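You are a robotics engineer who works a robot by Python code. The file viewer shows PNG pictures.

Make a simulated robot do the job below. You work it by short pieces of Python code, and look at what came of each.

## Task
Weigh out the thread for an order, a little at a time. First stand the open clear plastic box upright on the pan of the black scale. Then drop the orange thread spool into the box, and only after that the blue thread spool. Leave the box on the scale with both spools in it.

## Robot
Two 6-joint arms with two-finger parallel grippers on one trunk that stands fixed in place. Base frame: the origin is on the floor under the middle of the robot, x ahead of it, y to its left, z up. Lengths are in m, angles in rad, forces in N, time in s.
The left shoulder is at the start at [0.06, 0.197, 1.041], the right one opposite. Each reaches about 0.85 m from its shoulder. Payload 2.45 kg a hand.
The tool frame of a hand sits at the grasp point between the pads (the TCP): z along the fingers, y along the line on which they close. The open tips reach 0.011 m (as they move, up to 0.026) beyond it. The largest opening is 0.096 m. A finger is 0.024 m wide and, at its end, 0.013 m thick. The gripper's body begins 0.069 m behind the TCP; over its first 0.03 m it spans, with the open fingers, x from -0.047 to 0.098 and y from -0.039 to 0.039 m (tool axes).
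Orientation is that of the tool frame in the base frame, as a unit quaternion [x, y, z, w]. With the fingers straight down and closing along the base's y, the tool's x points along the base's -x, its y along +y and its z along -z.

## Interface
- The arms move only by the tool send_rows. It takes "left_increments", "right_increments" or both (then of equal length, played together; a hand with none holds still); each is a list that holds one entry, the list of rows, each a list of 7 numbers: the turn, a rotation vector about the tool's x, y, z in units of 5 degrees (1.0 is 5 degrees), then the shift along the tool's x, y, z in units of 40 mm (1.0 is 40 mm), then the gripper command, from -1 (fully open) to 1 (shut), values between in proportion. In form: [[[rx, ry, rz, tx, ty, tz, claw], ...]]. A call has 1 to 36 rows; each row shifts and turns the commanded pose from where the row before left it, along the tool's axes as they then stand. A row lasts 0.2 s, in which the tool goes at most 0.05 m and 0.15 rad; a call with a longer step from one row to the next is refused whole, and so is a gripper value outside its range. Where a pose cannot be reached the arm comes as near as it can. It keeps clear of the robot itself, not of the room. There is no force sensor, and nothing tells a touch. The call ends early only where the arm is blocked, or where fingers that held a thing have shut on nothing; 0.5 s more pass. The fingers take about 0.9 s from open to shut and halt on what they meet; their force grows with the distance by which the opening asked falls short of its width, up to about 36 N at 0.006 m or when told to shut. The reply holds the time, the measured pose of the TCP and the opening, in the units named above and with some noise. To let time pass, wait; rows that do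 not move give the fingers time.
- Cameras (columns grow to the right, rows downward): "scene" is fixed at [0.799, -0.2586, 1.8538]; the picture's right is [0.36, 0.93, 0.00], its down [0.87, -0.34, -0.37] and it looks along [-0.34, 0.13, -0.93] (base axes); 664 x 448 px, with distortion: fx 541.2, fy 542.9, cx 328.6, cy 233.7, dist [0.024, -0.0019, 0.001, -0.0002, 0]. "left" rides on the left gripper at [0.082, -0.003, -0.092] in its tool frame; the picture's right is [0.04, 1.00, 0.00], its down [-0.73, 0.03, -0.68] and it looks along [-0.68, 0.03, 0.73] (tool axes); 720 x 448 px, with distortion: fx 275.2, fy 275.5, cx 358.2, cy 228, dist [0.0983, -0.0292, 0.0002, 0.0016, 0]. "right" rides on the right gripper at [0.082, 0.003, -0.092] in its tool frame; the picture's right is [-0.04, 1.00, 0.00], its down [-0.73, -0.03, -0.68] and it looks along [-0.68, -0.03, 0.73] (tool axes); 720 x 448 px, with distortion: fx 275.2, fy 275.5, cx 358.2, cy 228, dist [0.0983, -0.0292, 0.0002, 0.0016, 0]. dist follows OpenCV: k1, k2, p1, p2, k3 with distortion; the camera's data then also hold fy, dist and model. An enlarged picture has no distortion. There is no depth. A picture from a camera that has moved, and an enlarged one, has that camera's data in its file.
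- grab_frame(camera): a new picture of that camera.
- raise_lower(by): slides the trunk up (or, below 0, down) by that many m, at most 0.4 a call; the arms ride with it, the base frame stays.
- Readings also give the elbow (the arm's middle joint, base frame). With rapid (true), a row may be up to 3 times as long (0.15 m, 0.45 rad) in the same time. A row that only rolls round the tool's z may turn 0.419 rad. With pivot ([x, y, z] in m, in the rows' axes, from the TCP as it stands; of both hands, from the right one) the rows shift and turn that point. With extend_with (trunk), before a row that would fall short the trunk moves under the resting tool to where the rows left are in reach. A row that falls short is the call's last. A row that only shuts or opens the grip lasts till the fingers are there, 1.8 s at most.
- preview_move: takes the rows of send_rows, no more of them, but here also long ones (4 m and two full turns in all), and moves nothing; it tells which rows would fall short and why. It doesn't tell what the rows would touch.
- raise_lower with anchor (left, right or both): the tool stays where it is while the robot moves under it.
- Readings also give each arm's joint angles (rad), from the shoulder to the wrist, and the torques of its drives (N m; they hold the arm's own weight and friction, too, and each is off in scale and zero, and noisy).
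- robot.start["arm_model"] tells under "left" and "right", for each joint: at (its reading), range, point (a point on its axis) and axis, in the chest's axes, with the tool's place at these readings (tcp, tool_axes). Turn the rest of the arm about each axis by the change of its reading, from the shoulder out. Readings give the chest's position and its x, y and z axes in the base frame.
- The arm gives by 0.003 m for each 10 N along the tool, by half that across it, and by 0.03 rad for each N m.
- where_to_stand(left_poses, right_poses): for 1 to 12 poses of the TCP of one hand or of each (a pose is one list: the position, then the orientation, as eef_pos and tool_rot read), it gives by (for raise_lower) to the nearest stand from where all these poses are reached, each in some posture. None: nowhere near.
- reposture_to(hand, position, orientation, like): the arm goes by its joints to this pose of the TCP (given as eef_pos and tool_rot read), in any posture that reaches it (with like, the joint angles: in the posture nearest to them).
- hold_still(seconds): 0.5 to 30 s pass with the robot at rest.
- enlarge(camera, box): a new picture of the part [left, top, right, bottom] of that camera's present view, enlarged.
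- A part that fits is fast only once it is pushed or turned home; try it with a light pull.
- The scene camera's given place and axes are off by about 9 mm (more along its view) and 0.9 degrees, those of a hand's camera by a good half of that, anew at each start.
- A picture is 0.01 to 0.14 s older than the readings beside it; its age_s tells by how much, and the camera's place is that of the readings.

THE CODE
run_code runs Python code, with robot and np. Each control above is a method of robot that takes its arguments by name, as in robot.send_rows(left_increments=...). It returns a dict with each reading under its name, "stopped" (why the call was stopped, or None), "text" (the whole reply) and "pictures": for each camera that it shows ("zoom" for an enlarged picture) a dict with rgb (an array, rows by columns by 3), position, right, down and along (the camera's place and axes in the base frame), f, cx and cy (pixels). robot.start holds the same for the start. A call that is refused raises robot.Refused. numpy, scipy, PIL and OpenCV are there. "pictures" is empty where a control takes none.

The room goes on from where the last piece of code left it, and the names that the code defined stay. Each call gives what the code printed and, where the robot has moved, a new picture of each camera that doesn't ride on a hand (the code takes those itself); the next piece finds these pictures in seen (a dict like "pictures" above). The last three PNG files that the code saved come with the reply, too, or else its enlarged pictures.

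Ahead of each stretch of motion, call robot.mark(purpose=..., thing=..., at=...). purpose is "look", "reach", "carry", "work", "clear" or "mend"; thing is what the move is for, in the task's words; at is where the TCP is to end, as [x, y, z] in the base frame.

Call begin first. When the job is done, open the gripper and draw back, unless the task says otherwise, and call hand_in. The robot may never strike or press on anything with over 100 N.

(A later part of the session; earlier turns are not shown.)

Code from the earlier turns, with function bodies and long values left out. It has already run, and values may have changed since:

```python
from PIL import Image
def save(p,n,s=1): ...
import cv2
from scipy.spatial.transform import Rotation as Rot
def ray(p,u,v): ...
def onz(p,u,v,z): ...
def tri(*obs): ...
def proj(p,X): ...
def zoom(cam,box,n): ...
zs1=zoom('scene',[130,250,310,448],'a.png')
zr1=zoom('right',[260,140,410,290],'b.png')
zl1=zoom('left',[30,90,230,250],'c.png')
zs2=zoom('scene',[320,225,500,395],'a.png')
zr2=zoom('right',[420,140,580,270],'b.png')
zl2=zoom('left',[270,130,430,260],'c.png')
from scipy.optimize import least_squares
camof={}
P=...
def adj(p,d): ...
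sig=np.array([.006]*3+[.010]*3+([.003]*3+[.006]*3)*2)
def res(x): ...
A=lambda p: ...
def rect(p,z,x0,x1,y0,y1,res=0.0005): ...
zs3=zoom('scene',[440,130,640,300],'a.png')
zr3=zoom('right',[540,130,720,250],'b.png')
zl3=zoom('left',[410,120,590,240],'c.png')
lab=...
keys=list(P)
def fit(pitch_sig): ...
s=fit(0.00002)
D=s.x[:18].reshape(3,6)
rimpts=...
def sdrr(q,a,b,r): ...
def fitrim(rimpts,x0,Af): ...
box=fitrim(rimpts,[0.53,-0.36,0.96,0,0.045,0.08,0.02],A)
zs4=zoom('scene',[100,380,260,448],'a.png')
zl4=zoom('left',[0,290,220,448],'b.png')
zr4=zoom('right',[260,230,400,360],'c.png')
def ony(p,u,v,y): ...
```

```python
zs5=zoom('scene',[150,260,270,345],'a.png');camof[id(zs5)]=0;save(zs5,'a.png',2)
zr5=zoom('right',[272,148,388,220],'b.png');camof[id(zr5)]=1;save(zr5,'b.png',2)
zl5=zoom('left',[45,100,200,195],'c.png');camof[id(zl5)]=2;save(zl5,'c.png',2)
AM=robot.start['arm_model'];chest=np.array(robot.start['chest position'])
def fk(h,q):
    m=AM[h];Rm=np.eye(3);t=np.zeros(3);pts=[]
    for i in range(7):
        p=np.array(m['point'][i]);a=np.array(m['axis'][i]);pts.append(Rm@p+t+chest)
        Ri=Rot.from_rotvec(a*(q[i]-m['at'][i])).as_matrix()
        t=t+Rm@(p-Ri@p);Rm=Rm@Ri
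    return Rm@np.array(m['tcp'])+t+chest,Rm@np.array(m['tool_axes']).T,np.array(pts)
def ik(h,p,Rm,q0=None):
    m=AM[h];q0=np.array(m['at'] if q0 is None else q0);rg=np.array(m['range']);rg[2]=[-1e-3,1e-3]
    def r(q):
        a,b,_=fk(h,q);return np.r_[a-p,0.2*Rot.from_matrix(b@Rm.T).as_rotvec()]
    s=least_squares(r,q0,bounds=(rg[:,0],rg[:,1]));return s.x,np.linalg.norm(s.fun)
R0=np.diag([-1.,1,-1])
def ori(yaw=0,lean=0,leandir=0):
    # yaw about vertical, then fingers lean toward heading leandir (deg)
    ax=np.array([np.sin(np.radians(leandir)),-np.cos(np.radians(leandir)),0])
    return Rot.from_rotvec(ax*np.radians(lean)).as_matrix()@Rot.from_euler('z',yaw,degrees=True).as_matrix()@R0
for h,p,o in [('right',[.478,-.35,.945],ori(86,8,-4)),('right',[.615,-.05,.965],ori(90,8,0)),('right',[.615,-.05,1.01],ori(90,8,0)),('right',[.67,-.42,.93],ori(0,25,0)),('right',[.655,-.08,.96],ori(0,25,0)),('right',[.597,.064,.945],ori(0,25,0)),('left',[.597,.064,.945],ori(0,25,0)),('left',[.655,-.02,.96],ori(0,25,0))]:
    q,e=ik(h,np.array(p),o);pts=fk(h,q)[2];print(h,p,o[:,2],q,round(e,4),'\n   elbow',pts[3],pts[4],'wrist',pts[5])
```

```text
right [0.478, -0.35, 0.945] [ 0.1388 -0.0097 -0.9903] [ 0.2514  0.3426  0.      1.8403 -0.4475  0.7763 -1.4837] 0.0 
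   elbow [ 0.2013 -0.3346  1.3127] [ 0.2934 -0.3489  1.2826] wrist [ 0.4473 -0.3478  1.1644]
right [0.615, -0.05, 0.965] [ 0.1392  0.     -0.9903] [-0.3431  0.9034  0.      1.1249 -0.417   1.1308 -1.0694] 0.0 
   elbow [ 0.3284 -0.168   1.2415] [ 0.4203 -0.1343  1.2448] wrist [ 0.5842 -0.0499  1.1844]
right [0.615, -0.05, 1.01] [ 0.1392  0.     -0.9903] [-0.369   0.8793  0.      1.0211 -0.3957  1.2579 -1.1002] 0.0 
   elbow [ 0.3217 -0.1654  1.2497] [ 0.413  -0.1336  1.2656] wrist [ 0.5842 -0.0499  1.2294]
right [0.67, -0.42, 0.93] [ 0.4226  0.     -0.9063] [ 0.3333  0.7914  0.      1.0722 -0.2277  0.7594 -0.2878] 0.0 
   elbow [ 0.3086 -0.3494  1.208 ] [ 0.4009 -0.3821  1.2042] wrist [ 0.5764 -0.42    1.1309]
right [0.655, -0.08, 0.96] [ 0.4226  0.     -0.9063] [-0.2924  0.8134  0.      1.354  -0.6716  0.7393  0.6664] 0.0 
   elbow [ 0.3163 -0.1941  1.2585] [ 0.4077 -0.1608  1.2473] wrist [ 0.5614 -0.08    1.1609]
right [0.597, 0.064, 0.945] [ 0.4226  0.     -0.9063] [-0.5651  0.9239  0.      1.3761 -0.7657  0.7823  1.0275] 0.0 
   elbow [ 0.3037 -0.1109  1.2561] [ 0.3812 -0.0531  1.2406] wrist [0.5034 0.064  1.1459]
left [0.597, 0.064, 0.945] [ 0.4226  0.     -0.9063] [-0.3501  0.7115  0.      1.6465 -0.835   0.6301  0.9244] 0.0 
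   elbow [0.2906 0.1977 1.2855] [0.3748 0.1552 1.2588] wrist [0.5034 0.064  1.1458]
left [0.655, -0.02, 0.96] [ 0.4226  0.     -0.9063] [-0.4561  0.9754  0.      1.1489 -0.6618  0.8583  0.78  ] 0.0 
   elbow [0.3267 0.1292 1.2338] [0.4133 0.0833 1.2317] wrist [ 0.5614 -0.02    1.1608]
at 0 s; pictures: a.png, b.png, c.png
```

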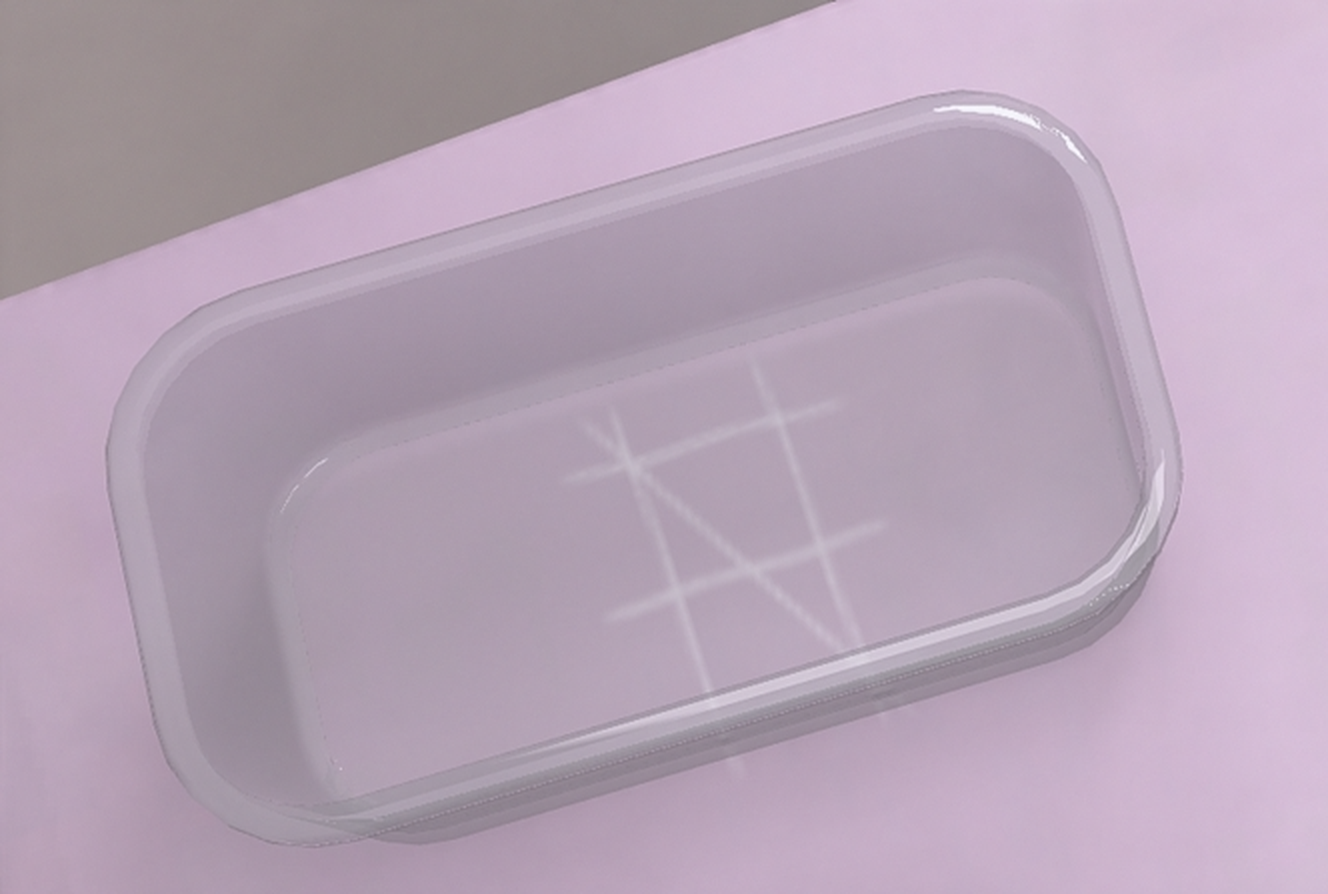

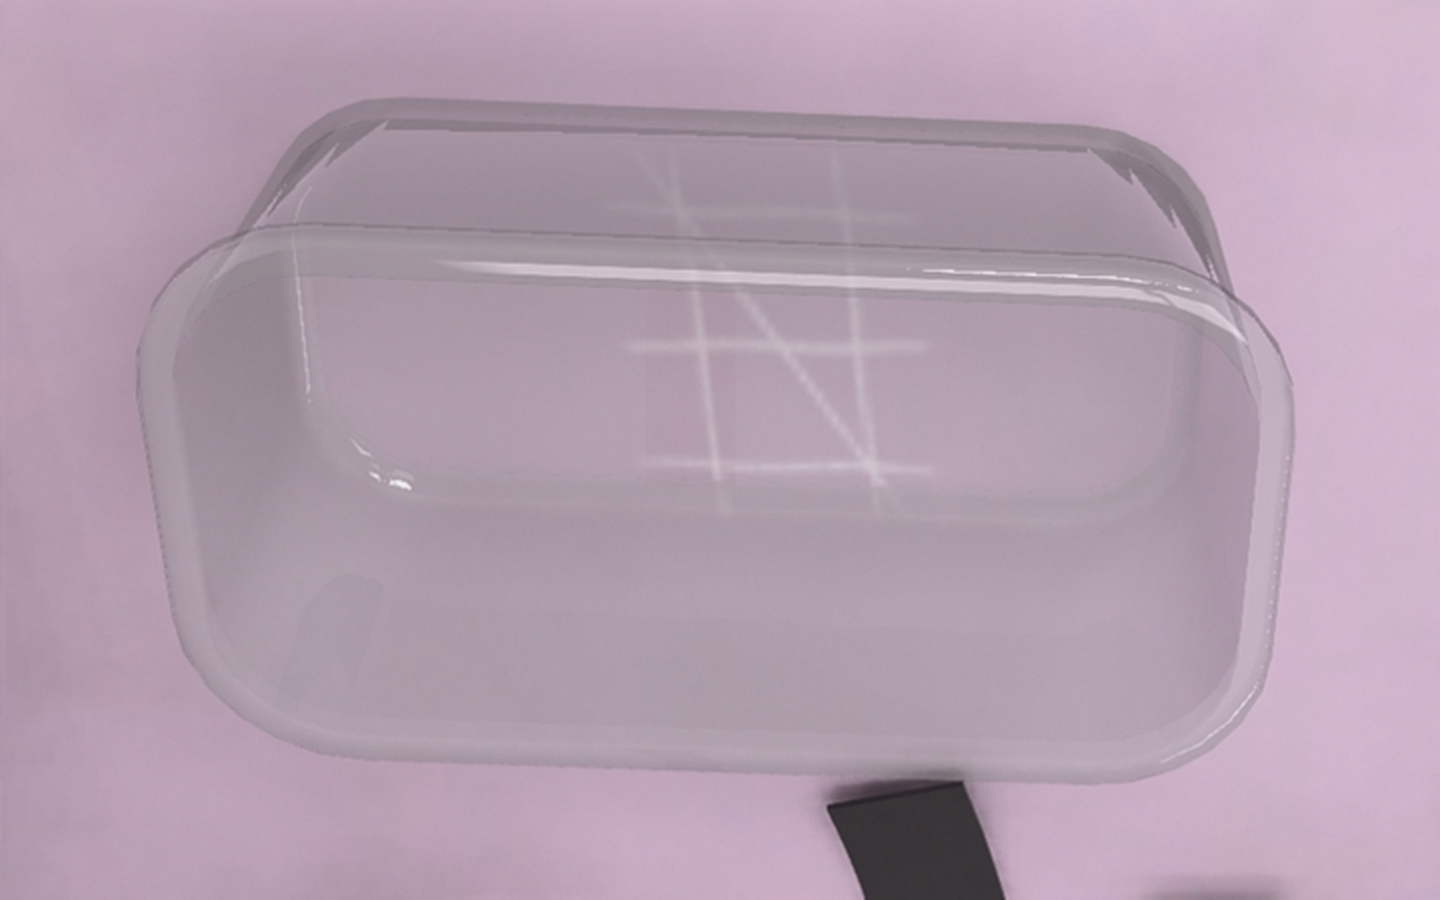

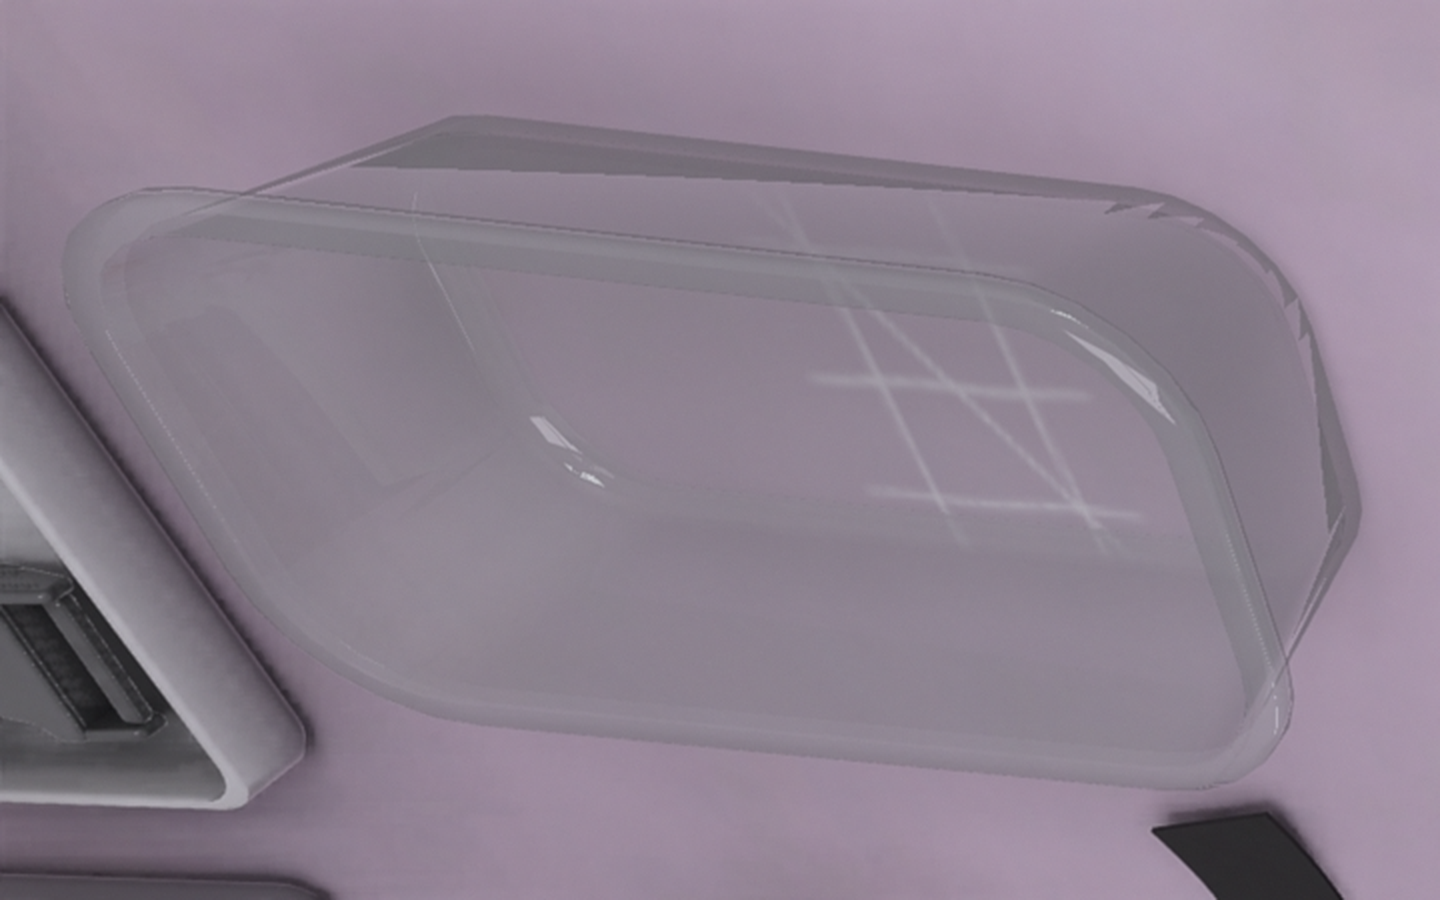

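```python
h2=lambda pts:[(u/2-.25,v/2-.25) for u,v in pts]
rimpts=[(zs5,h2([(106,455),(117,400),(160,340),(215,302),(500,214),(800,127),(960,90),(1050,110),(1100,165),(1150,330),(1182,470),(1160,555),(310,847),(230,825),(168,765),(135,620)])),
(zr5,h2([(137,365),(152,302),(215,243),(300,224),(700,238),(1100,255),(1230,290),(1293,385),(1285,550),(1262,695),(1200,765),(1110,784),(750,771),(380,759),(260,730),(182,650),(155,500)])),
(zl5,h2([(63,260),(90,208),(160,187),(500,223),(950,270),(1090,310),(1195,415),(1250,570),(1293,710),(1270,765),(1190,789),(850,757),(480,722),(330,670),(240,595),(150,445)]))]
box=fitrim(rimpts,box,A)
inner=fitrim([(zs5,h2([(142,455),(160,385),(230,330),(500,249),(800,160),(950,125),(1030,143),(1075,195),(1110,340),(1143,480),(1110,555),(1040,598),(700,695),(330,805),(240,785),(195,720),(165,590)])),(zr5,h2([(175,370),(200,315),(300,276),(700,291),(1100,307),(1210,335),(1258,420),(1250,550),(1230,680)]))],box,A)
# foot outline
c,s_=np.cos(box[3]),np.sin(box[3])
for p,pts in [(zr5,[(420,97),(750,110),(1080,126)]),(zl5,[(500,116),(1100,184),(1335,400)]),(zs5,[(440,843),(750,752),(1080,655)])]:
    for u,v in h2(pts):
        q=onz(A(p),u,v,0.9)[:2]-box[:2];print(np.array([c*q[0]+s_*q[1],-s_*q[0]+c*q[1]]))
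print(tri((A(zs5),633/2,463/2),(A(zr5),682/2,210/2)),tri((A(zs5),750/2,570/2),(A(zr5),782/2,347/2),(A(zl5),948/2,386/2)))
```

```text
[ 0.5187 -0.3539  0.9546 -0.0784  0.0461  0.0816  0.026 ] -4.491727412584143 0.0004899849302164913
[ 0.5188 -0.354   0.9568 -0.0792  0.0398  0.0757  0.0204] -4.54021685965374 0.00038212918705935335
[-0.0364 -0.048 ]
[-0.0364  0.001 ]
[-0.0359  0.0504]
[-0.0365 -0.0486]
[-0.0362  0.0447]
[-0.001   0.0728]
[ 0.0364 -0.0536]
[ 0.0366 -0.0019]
[0.0368 0.0538]
(array([ 0.5006, -0.3625,  0.897 ]), [0.0002, 0.0002]) (array([ 0.5251, -0.3496,  0.8973]), [0.0003, 0.0005, 0.0004])
at 0 s; pictures: none, as the robot has not moved
```

```python
from scipy.spatial.transform import Slerp
from scipy.interpolate import BSpline
st=dict(robot.start)
def pose(h): return np.array(st[h+'_eef_pos']),Rot.from_quat(st[h+'_tool_rot']).as_matrix()
cmd={h:pose(h) for h in('left','right')};wcmd={'left':.096,'right':.096}
claw=lambda w:float(np.clip(1-2*w/.096,-1,1))
def path(h,ctrl,R1,n,w=None,rspan=(0,1),wspan=(0,.8)):
    p0,Ra=cmd[h];C=np.vstack([p0]+[np.array(c,float) for c in ctrl]);k=min(3,len(C)-1)
    kn=np.r_[[0]*k,np.linspace(0,1,len(C)-k+1),[1]*k];S=BSpline(kn,C,k)(np.linspace(0,1,400))
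    Ls=np.r_[0,np.cumsum(np.linalg.norm(np.diff(S,axis=0),axis=1))]+np.linspace(0,1e-9,400)
    t=(np.arange(n)+.5)/n;v=np.sin(np.pi/2*np.clip(np.minimum(t,1-t)/.3,0,1));u=np.cumsum(v)/v.sum()
    sl=Slerp([0,1],Rot.from_matrix([Ra,R1]));w=wcmd[h] if w is None else w
    f=lambda x,sp:float(np.clip((x-sp[0])/(sp[1]-sp[0]),0,1))
    return [(np.array([np.interp(x*Ls[-1],Ls,S[:,j]) for j in range(3)]),sl(f(x,rspan)).as_matrix(),wcmd[h]+(w-wcmd[h])*f(x,wspan)) for x in u]
def rows(h,pl):
    p,Ra=cmd[h];out=[]
    for q,Rb,w in pl:
        out.append([*map(float,Rot.from_matrix(Ra.T@Rb).as_rotvec()/np.radians(5)),*map(float,Ra.T@(q-p)/.04),claw(w)]);p,Ra=q,Rb
    return out
def args(pls): return {h+'_increments':[rows(h,pl)] for h,pl in pls.items()}
def preview(**pls):
    a=args(pls)
    for k,v in a.items():
        v=np.array(v[0]);print(k,len(v),'max step',np.linalg.norm(v[:,3:6],axis=1).max()*.04,np.linalg.norm(v[:,:3],axis=1).max()*np.radians(5))
    print(robot.preview_move(**a)['text'])
def go(**pls):
    r=robot.send_rows(**args(pls));st.update(r);print('stopped:',r['stopped'],'t',r['time_s'])
    if r['stopped']: print(r['text'])
    for h,pl in pls.items():
        cmd[h]=pl[-1][:2];wcmd[h]=pl[-1][2];p,Rm=pose(h)
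        print(h,p,'err',p-cmd[h][0],'rot err',Rot.from_matrix(Rm@cmd[h][1].T).as_rotvec(),'w',st[h+'_grip_width'],st[h+'_joint torques'])
    return r
byaw=np.degrees(box[3]);Rg=ori(90+byaw,4.5,byaw)
pg=np.r_[box[:2]-0.043*np.array([c,s_]),0.953]
pre=pg-Rg[:,2]*0.06
print(pg,pre)
pl=path('right',[pre-Rg[:,2]*0.12,pre],Rg,15,w=0.042)
preview(right=pl)
```

```text
[ 0.4758 -0.3505  0.953 ] [ 0.4711 -0.3501  1.0128]
right_increments 15 max step 0.026290918553567875 0.12705987853219838
every row is in reach
at 0 s; pictures: scene
```

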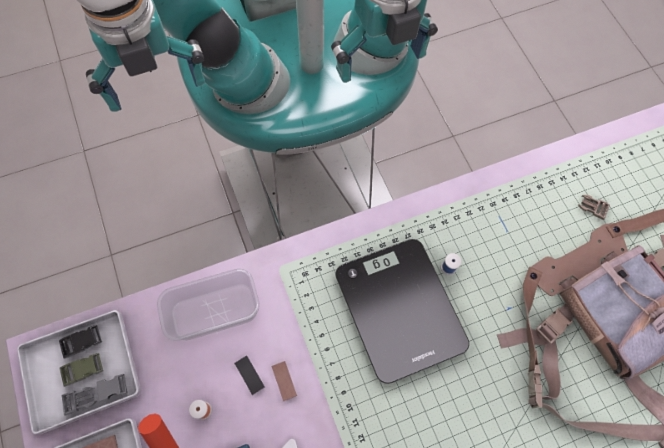

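```python
robot.mark(purpose='reach',thing='clear plastic box',at=[float(x) for x in pg])
r=go(right=pl)
# hand-camera corrections kept in the tool frame
Rs={'right':Rot.from_quat(robot.start['right_tool_rot']).as_matrix(),'left':Rot.from_quat(robot.start['left_tool_rot']).as_matrix()}
def AH(p,h):
    d=D[1 if h=='right' else 2];M=pose(h)[1]@Rs[h].T
    return adj(p,np.r_[M@d[:3],M@d[3:]])
def outline(b,z=None):
    a,bb,r=b[4:];pts=[]
    for k,(sx,sy) in enumerate([(1,1),(-1,1),(-1,-1),(1,-1)]):
        for t in np.linspace(0,np.pi/2,8)+k*np.pi/2: pts.append([sx*(a-r)+r*np.cos(t),sy*(bb-r)+r*np.sin(t)])
    pts=np.array(pts+pts[:1]);pts=np.vstack([np.linspace(pts[i],pts[i+1],max(2,int(np.linalg.norm(pts[i]-pts[i+1])/.004)))[:-1] for i in range(len(pts)-1)])
    pts=pts@Rot.from_euler('z',b[3]).as_matrix()[:2,:2].T+b[:2]
    return np.c_[pts,np.full(len(pts),b[2] if z is None else z)]
def over(p,sets,n,s=2):
    im=cv2.resize(np.asarray(p['rgb']).astype('uint8'),None,fx=s,fy=s,interpolation=cv2.INTER_CUBIC)
    for q,X,col in sets:
        for u,v in proj(q,X):
            if abs(u)<3000 and abs(v)<3000: cv2.circle(im,(int((u+.5)*s),int((v+.5)*s)),2,col,-1)
    Image.fromarray(im).save(n)
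R1=robot.grab_frame(camera='right')['pictures']['right'];R1a=AH(R1,'right');R1rot=pose('right')[1]
over(R1,[(R1a,outline(box),(255,0,0)),(R1,outline(box),(0,0,255)),(R1a,pg,(0,255,0))],'a.png')
```

```text
stopped: None t 4.0
right [ 0.4694 -0.3489  1.0145] err [-0.0017  0.0012  0.0017] rot err [-0.001   0.0007 -0.0038] w 0.0423 [-4.53, -11.73, -0.1, -5.65, -0.05, -0.06, 0.03]
at 4 s; pictures: scene, a.png
```

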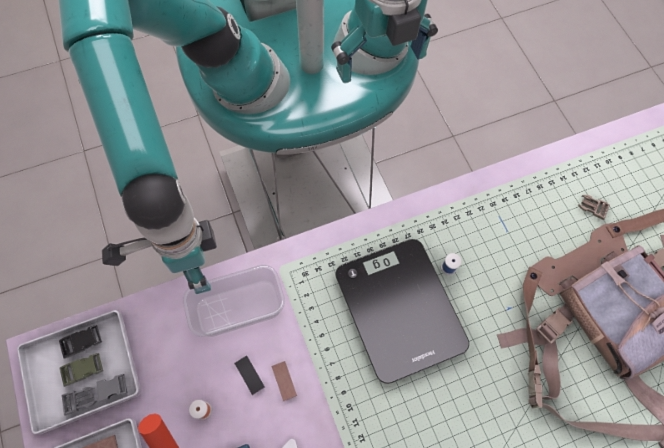

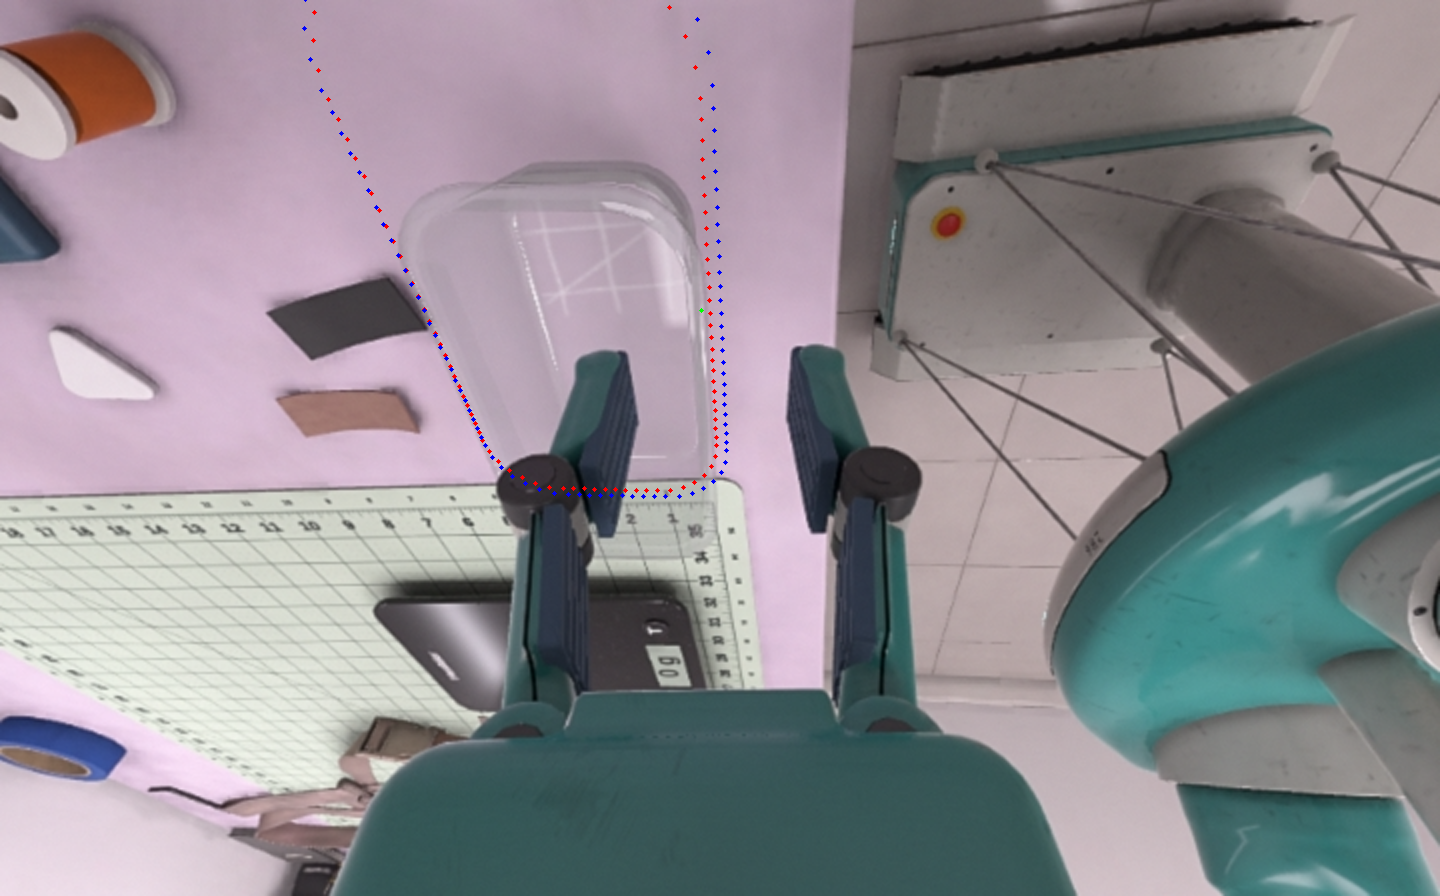

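```python
zs6=zoom('scene',[175,255,295,340],'a.png');camof[id(zs6)]=0;save(zs6,'a.png',2)
zl6=zoom('left',[75,100,230,195],'b.png');camof[id(zl6)]=2;save(zl6,'b.png',2)
zr6=zoom('right',[130,70,400,270],'c.png');save(zr6,'c.png',2);zr6a=AH(zr6,'right')
```

```text
at 4 s; pictures: a.png, b.png, c.png
```

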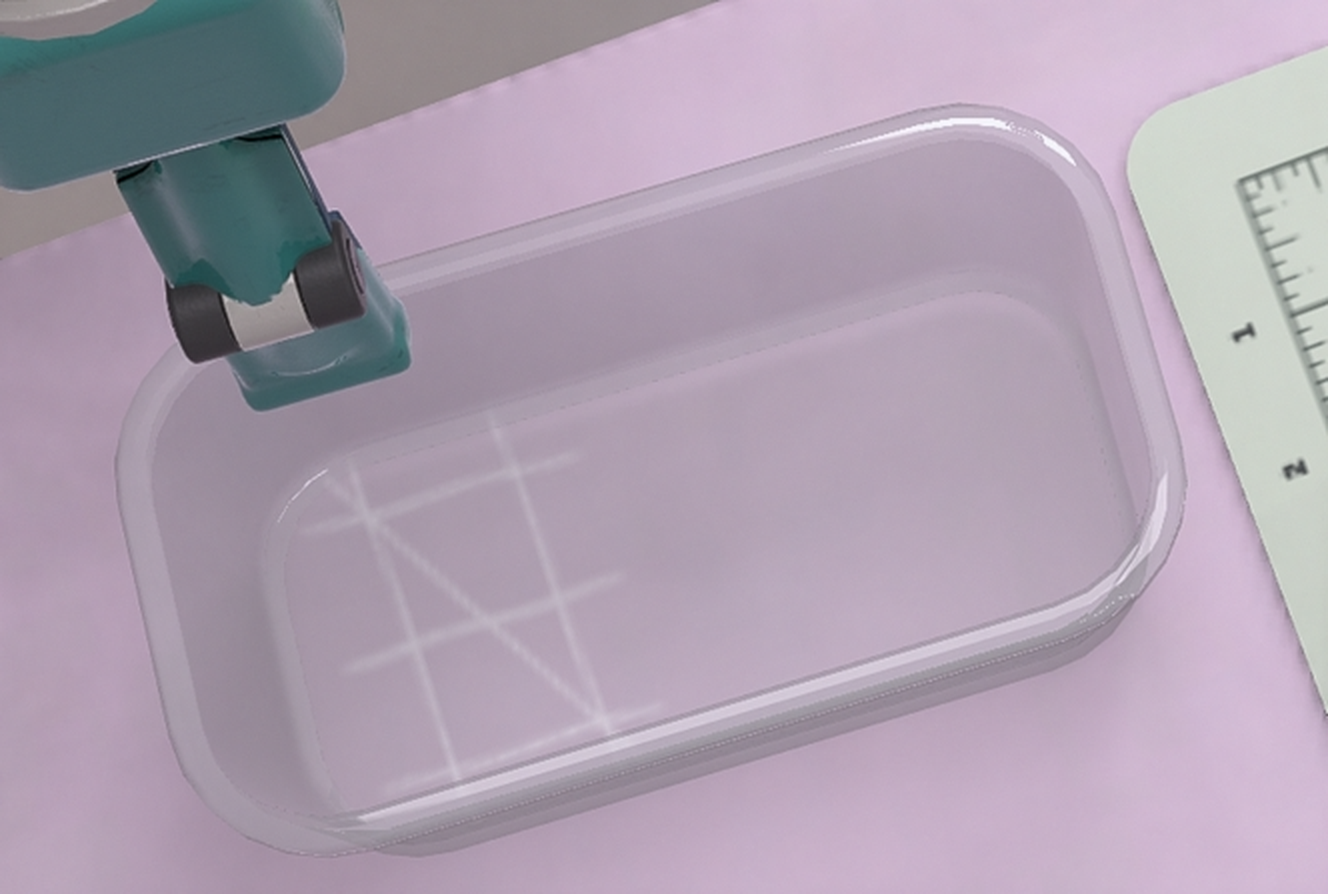

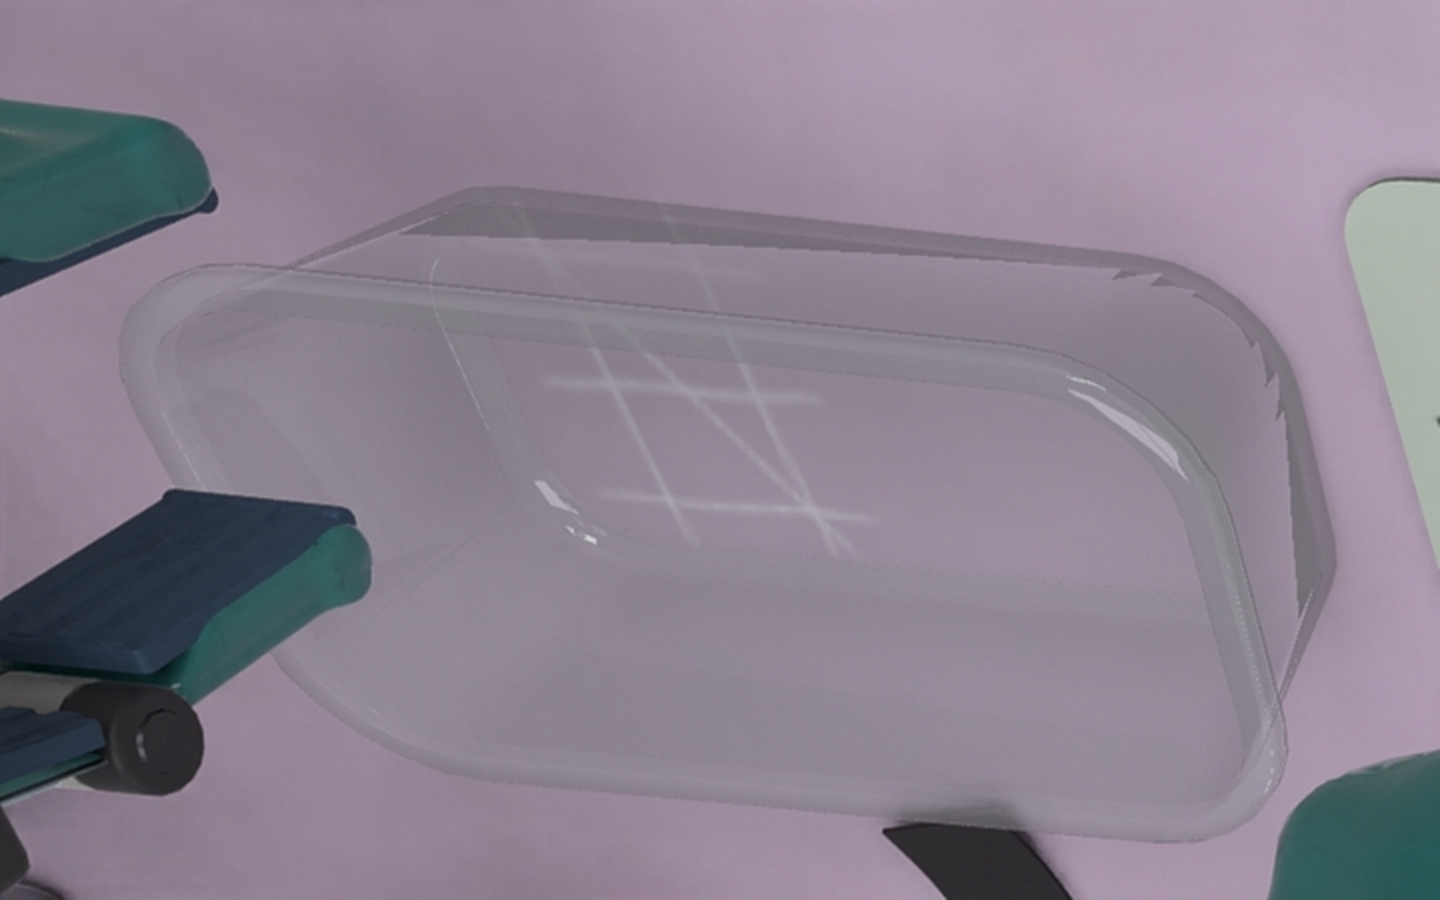

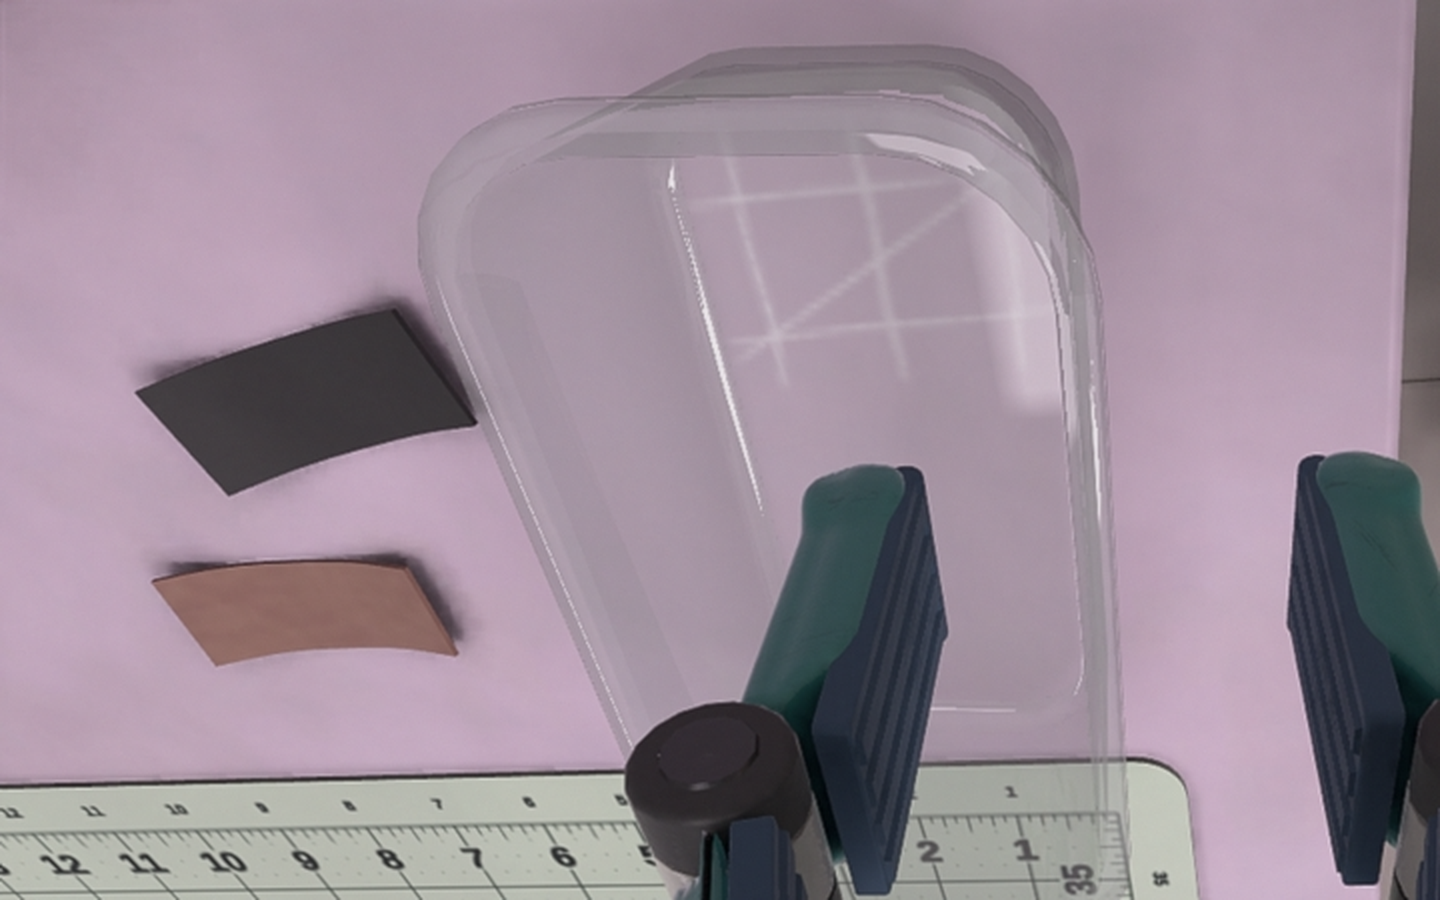

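```python
Mof={}
def reg(p,h):
    camof[id(p)]={'scene':0,'right':1,'left':2}[h]
    if h!='scene': Mof[id(p)]=pose(h)[1]@Rs[h].T
    keep.append(p);return p
keep=[]
reg(zr6,'right');reg(R1,'right');pose1=pose('right')
def Ax(p,x):
    c=camof[id(p)];d=x[6*c:6*c+6];M=Mof.get(id(p),np.eye(3));return adj(p,np.r_[M@d[:3],M@d[3:]])
A=lambda p:Ax(p,D.ravel())
for k,uv in dict(b1=(394,309),b2=(475,425),b3=(229,495),b4=(135,392),n1=(406,566),n2=(458,655),n3=(217,666),n4=(152,581),grid=(1118,815)).items(): P[k].append((zr6,*h2([uv])[0]))
for k,uv in dict(orange=(6,106),d1=(677,646),d4=(645,646)).items(): P[k].append((R1,*h2([uv])[0]))
o2=lambda p,u,v:(p,u/2-.25,v/2-.25)
P['chalk1']=[o2(zs5,750,570),o2(zr5,782,347),o2(zl5,948,386),o2(zr6,879,259),o2(zs6,490,621)]
P['chalk2']=[o2(zr5,872,467),o2(zl5,1085,512),o2(zr6,773,337),o2(zs6,604,723)]
# pad tip corners of the right hand: (picture, hand pose, side, width, xsign, u, v)
F=[(zr6,pose1,-1,.0423,1,*h2([(921,470)])[0]),(zr6,pose1,1,.0423,1,*h2([(1299,460)])[0]),(zl6,pose1,-1,.0423,1,*h2([(170,490)])[0]),(zl6,pose1,-1,.0423,-1,*h2([(352,508)])[0])]
def fit(pitch_sig):
    keys=list(P)
    x0=np.concatenate([D.ravel(),[0.491,-0.181,0.8995,0,0.0254,0.011,0.023]]+[tri(*P[k])[0] for k in keys])
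    def res(x):
        r=list(x[:18]/sig);m=x[18:23];cache={}
        def AA(p):
            if id(p) not in cache: cache[id(p)]=Ax(p,x)
            return cache[id(p)]
        sg=lambda p:max(0.7,p['f']*0.0012) if camof[id(p)] else 0.8
        r+=[(m[4]-0.0254)/pitch_sig,(x[23]-.011)/.002,(x[24]-.023)/.002]
        for p,(t,Rm),sd,w,xs,u,v in F: r+=list((proj(AA(p),t+Rm@[xs*x[23],sd*w/2,x[24]])[0]-[u,v])/2.5)
        for p,n,u,v in lab:
            X=m[:3]+(35-n)*m[4]*np.array([np.sin(m[3]),np.cos(m[3]),0]);r+=list((proj(AA(p),X)[0]-[u,v])/sg(p))
        for i,k in enumerate(keys):
            X=x[25+3*i:28+3*i]
            if k in('grid','arrow'): r.append((X[2]-m[2])/0.0003)
            if k.startswith('chalk'): r.append((X[2]-m[2]+.002)/0.001)
            for p,u,v in P[k]: r+=list((proj(AA(p),X)[0]-[u,v])/sg(p))
        return np.array(r)
    s=least_squares(res,x0,x_scale=0.01,loss='soft_l1',f_scale=2,max_nfev=30)
    print(s.x[:18].reshape(3,6),s.cost,s.x[18:22],s.x[22],s.x[23:25])
    return s,{k:s.x[25+3*i:28+3*i] for i,k in enumerate(keys)}
s,W=fit(1.0)
s,W=fit(0.00002);D=s.x[:18].reshape(3,6)
for k in ('orange','blue','d1','d3','T','logo','chalk1','grid'): print(k,W[k])
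box2=fitrim([(zs6,h2([(115,470),(126,410),(165,355),(600,205),(850,130),(960,103),(1050,122),(1105,185),(1150,340),(1186,490),(1165,570),(320,856),(240,835),(183,775),(148,630)])),
(zl6,h2([(119,350),(138,298),(215,264),(600,303),(1000,343),(1130,385),(1220,485),(1260,630),(1288,760),(1250,822),(1180,841),(800,806),(490,777),(360,730),(150,445)])),
(zr6,h2([(419,230),(440,160),(520,106),(750,95),(930,98),(1030,155),(1098,275),(1113,550),(1125,750),(450,350),(530,530),(610,705)]))],box,A)
```

```text
[[-0.0073  0.002  -0.016   0.007  -0.004  -0.0068]
 [-0.0065  0.0004  0.0078  0.0047  0.0011  0.0096]
 [ 0.0005 -0.0047 -0.0011  0.0004 -0.0006  0.0014]] 43.21722982322381 [ 0.4872 -0.1819  0.9013  0.0016] 0.025392925862492657 [0.0124 0.0238]
[[-0.0073  0.002  -0.0158  0.0071 -0.0041 -0.0069]
 [-0.0065  0.0004  0.0078  0.0048  0.0011  0.0095]
 [ 0.0005 -0.0046 -0.001   0.0005 -0.0006  0.0013]] 43.22099622741779 [ 0.4872 -0.1819  0.9013  0.0017] 0.025399574104959556 [0.0124 0.0239]
orange [ 0.6653 -0.4198  0.9411]
blue [0.5926 0.0636 0.9442]
d1 [ 0.5321 -0.0804  0.9198]
d3 [ 0.5562 -0.0204  0.9204]
T [ 0.5448 -0.1051  0.9216]
logo [ 0.7207 -0.0502  0.9188]
chalk1 [ 0.5208 -0.3498  0.899 ]
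grid [ 0.4945 -0.2067  0.9013]
[ 0.5231 -0.3134  0.9573 -0.0725  0.0454  0.0815  0.0254] -4.153468307954087 0.0007336889598748062
at 4 s; pictures: none, as the robot has not moved
```

```python
def sync(n=4):
    rs=[robot.grab_frame(camera='scene') for _ in range(n)]
    for h in('left','right'):
        if h+'_eef_pos' in rs[0]:
            st[h+'_eef_pos']=np.mean([r[h+'_eef_pos'] for r in rs],0);st[h+'_tool_rot']=Rot.from_quat([r[h+'_tool_rot'] for r in rs]).mean().as_quat()
        cmd[h]=pose(h)
sync();print(cmd['right'][0])
byaw=np.degrees(box2[3]);Rg=ori(90+byaw,4.5,byaw)
pg=np.r_[box2[:2]-0.0425*np.array([np.cos(box2[3]),np.sin(box2[3])]),0.955]
robot.mark(purpose='reach',thing='clear plastic box',at=[float(x) for x in pg])
pl=path('right',[pg-Rg[:,2]*0.035,pg],Rg,6)
r=go(right=pl)
R2=reg(robot.grab_frame(camera='right')['pictures']['right'],'right')
over(R2,[(A(R2),outline(box2),(255,0,0)),(A(R2),pose('right')[0],(0,255,0))],'a.png')
```

```text
[ 0.4694 -0.3489  1.0145]
stopped: None t 5.5
right [ 0.4844 -0.3103  0.9559] err [ 0.0037 -0.      0.0009] rot err [0.0016 0.0063 0.0017] w 0.0423 [-4.48, -12.62, -0.16, -5.24, -0.1, -0.19, 0.04]
at 6 s; pictures: scene, a.png
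```

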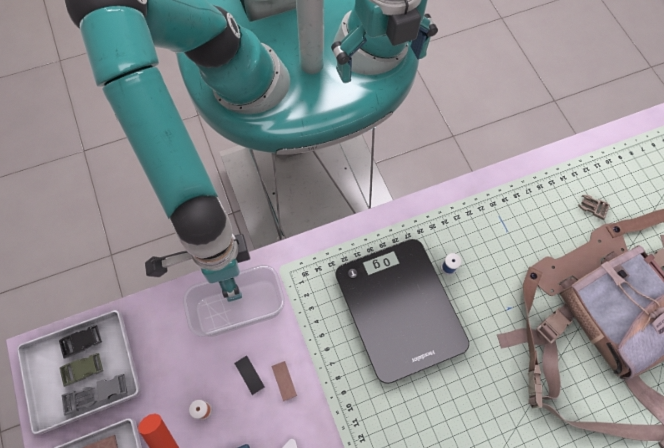

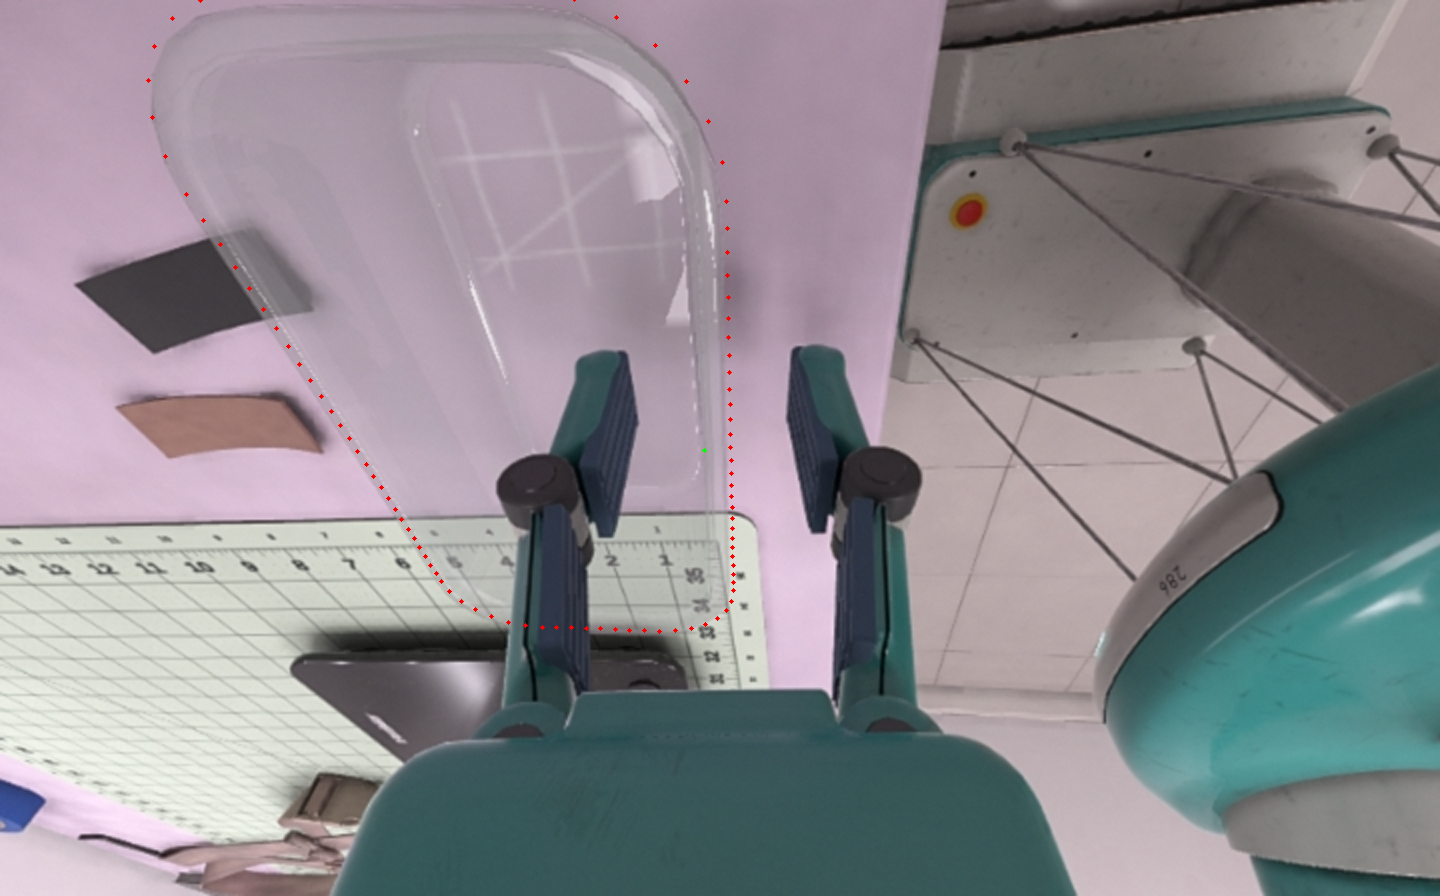

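```python
sync();print(cmd['right'][0])
p0,Rm0=cmd['right']
r=go(right=[(p0,Rm0,0.0)])
R3=reg(robot.grab_frame(camera='right')['pictures']['right'],'right')
over(R3,[(A(R3),outline(box2),(255,0,0)),(A(R3),pose('right')[0],(0,255,0))],'a.png')
zl7=reg(zoom('left',[60,80,250,210],'b.png'),'left');over(zl7,[(A(zl7),outline(box2),(255,0,0))],'b.png')
```

```text
[ 0.4844 -0.3103  0.9559]
stopped: None t 6.5
right [ 0.4825 -0.3101  0.9547] err [-0.0019  0.0002 -0.0012] rot err [-0.0034 -0.0169 -0.0016] w 0.0063 [-3.92, -10.87, -0.13, -3.93, -0.09, 0.3, 0.07]
at 7 s; pictures: scene, a.png, b.png
```

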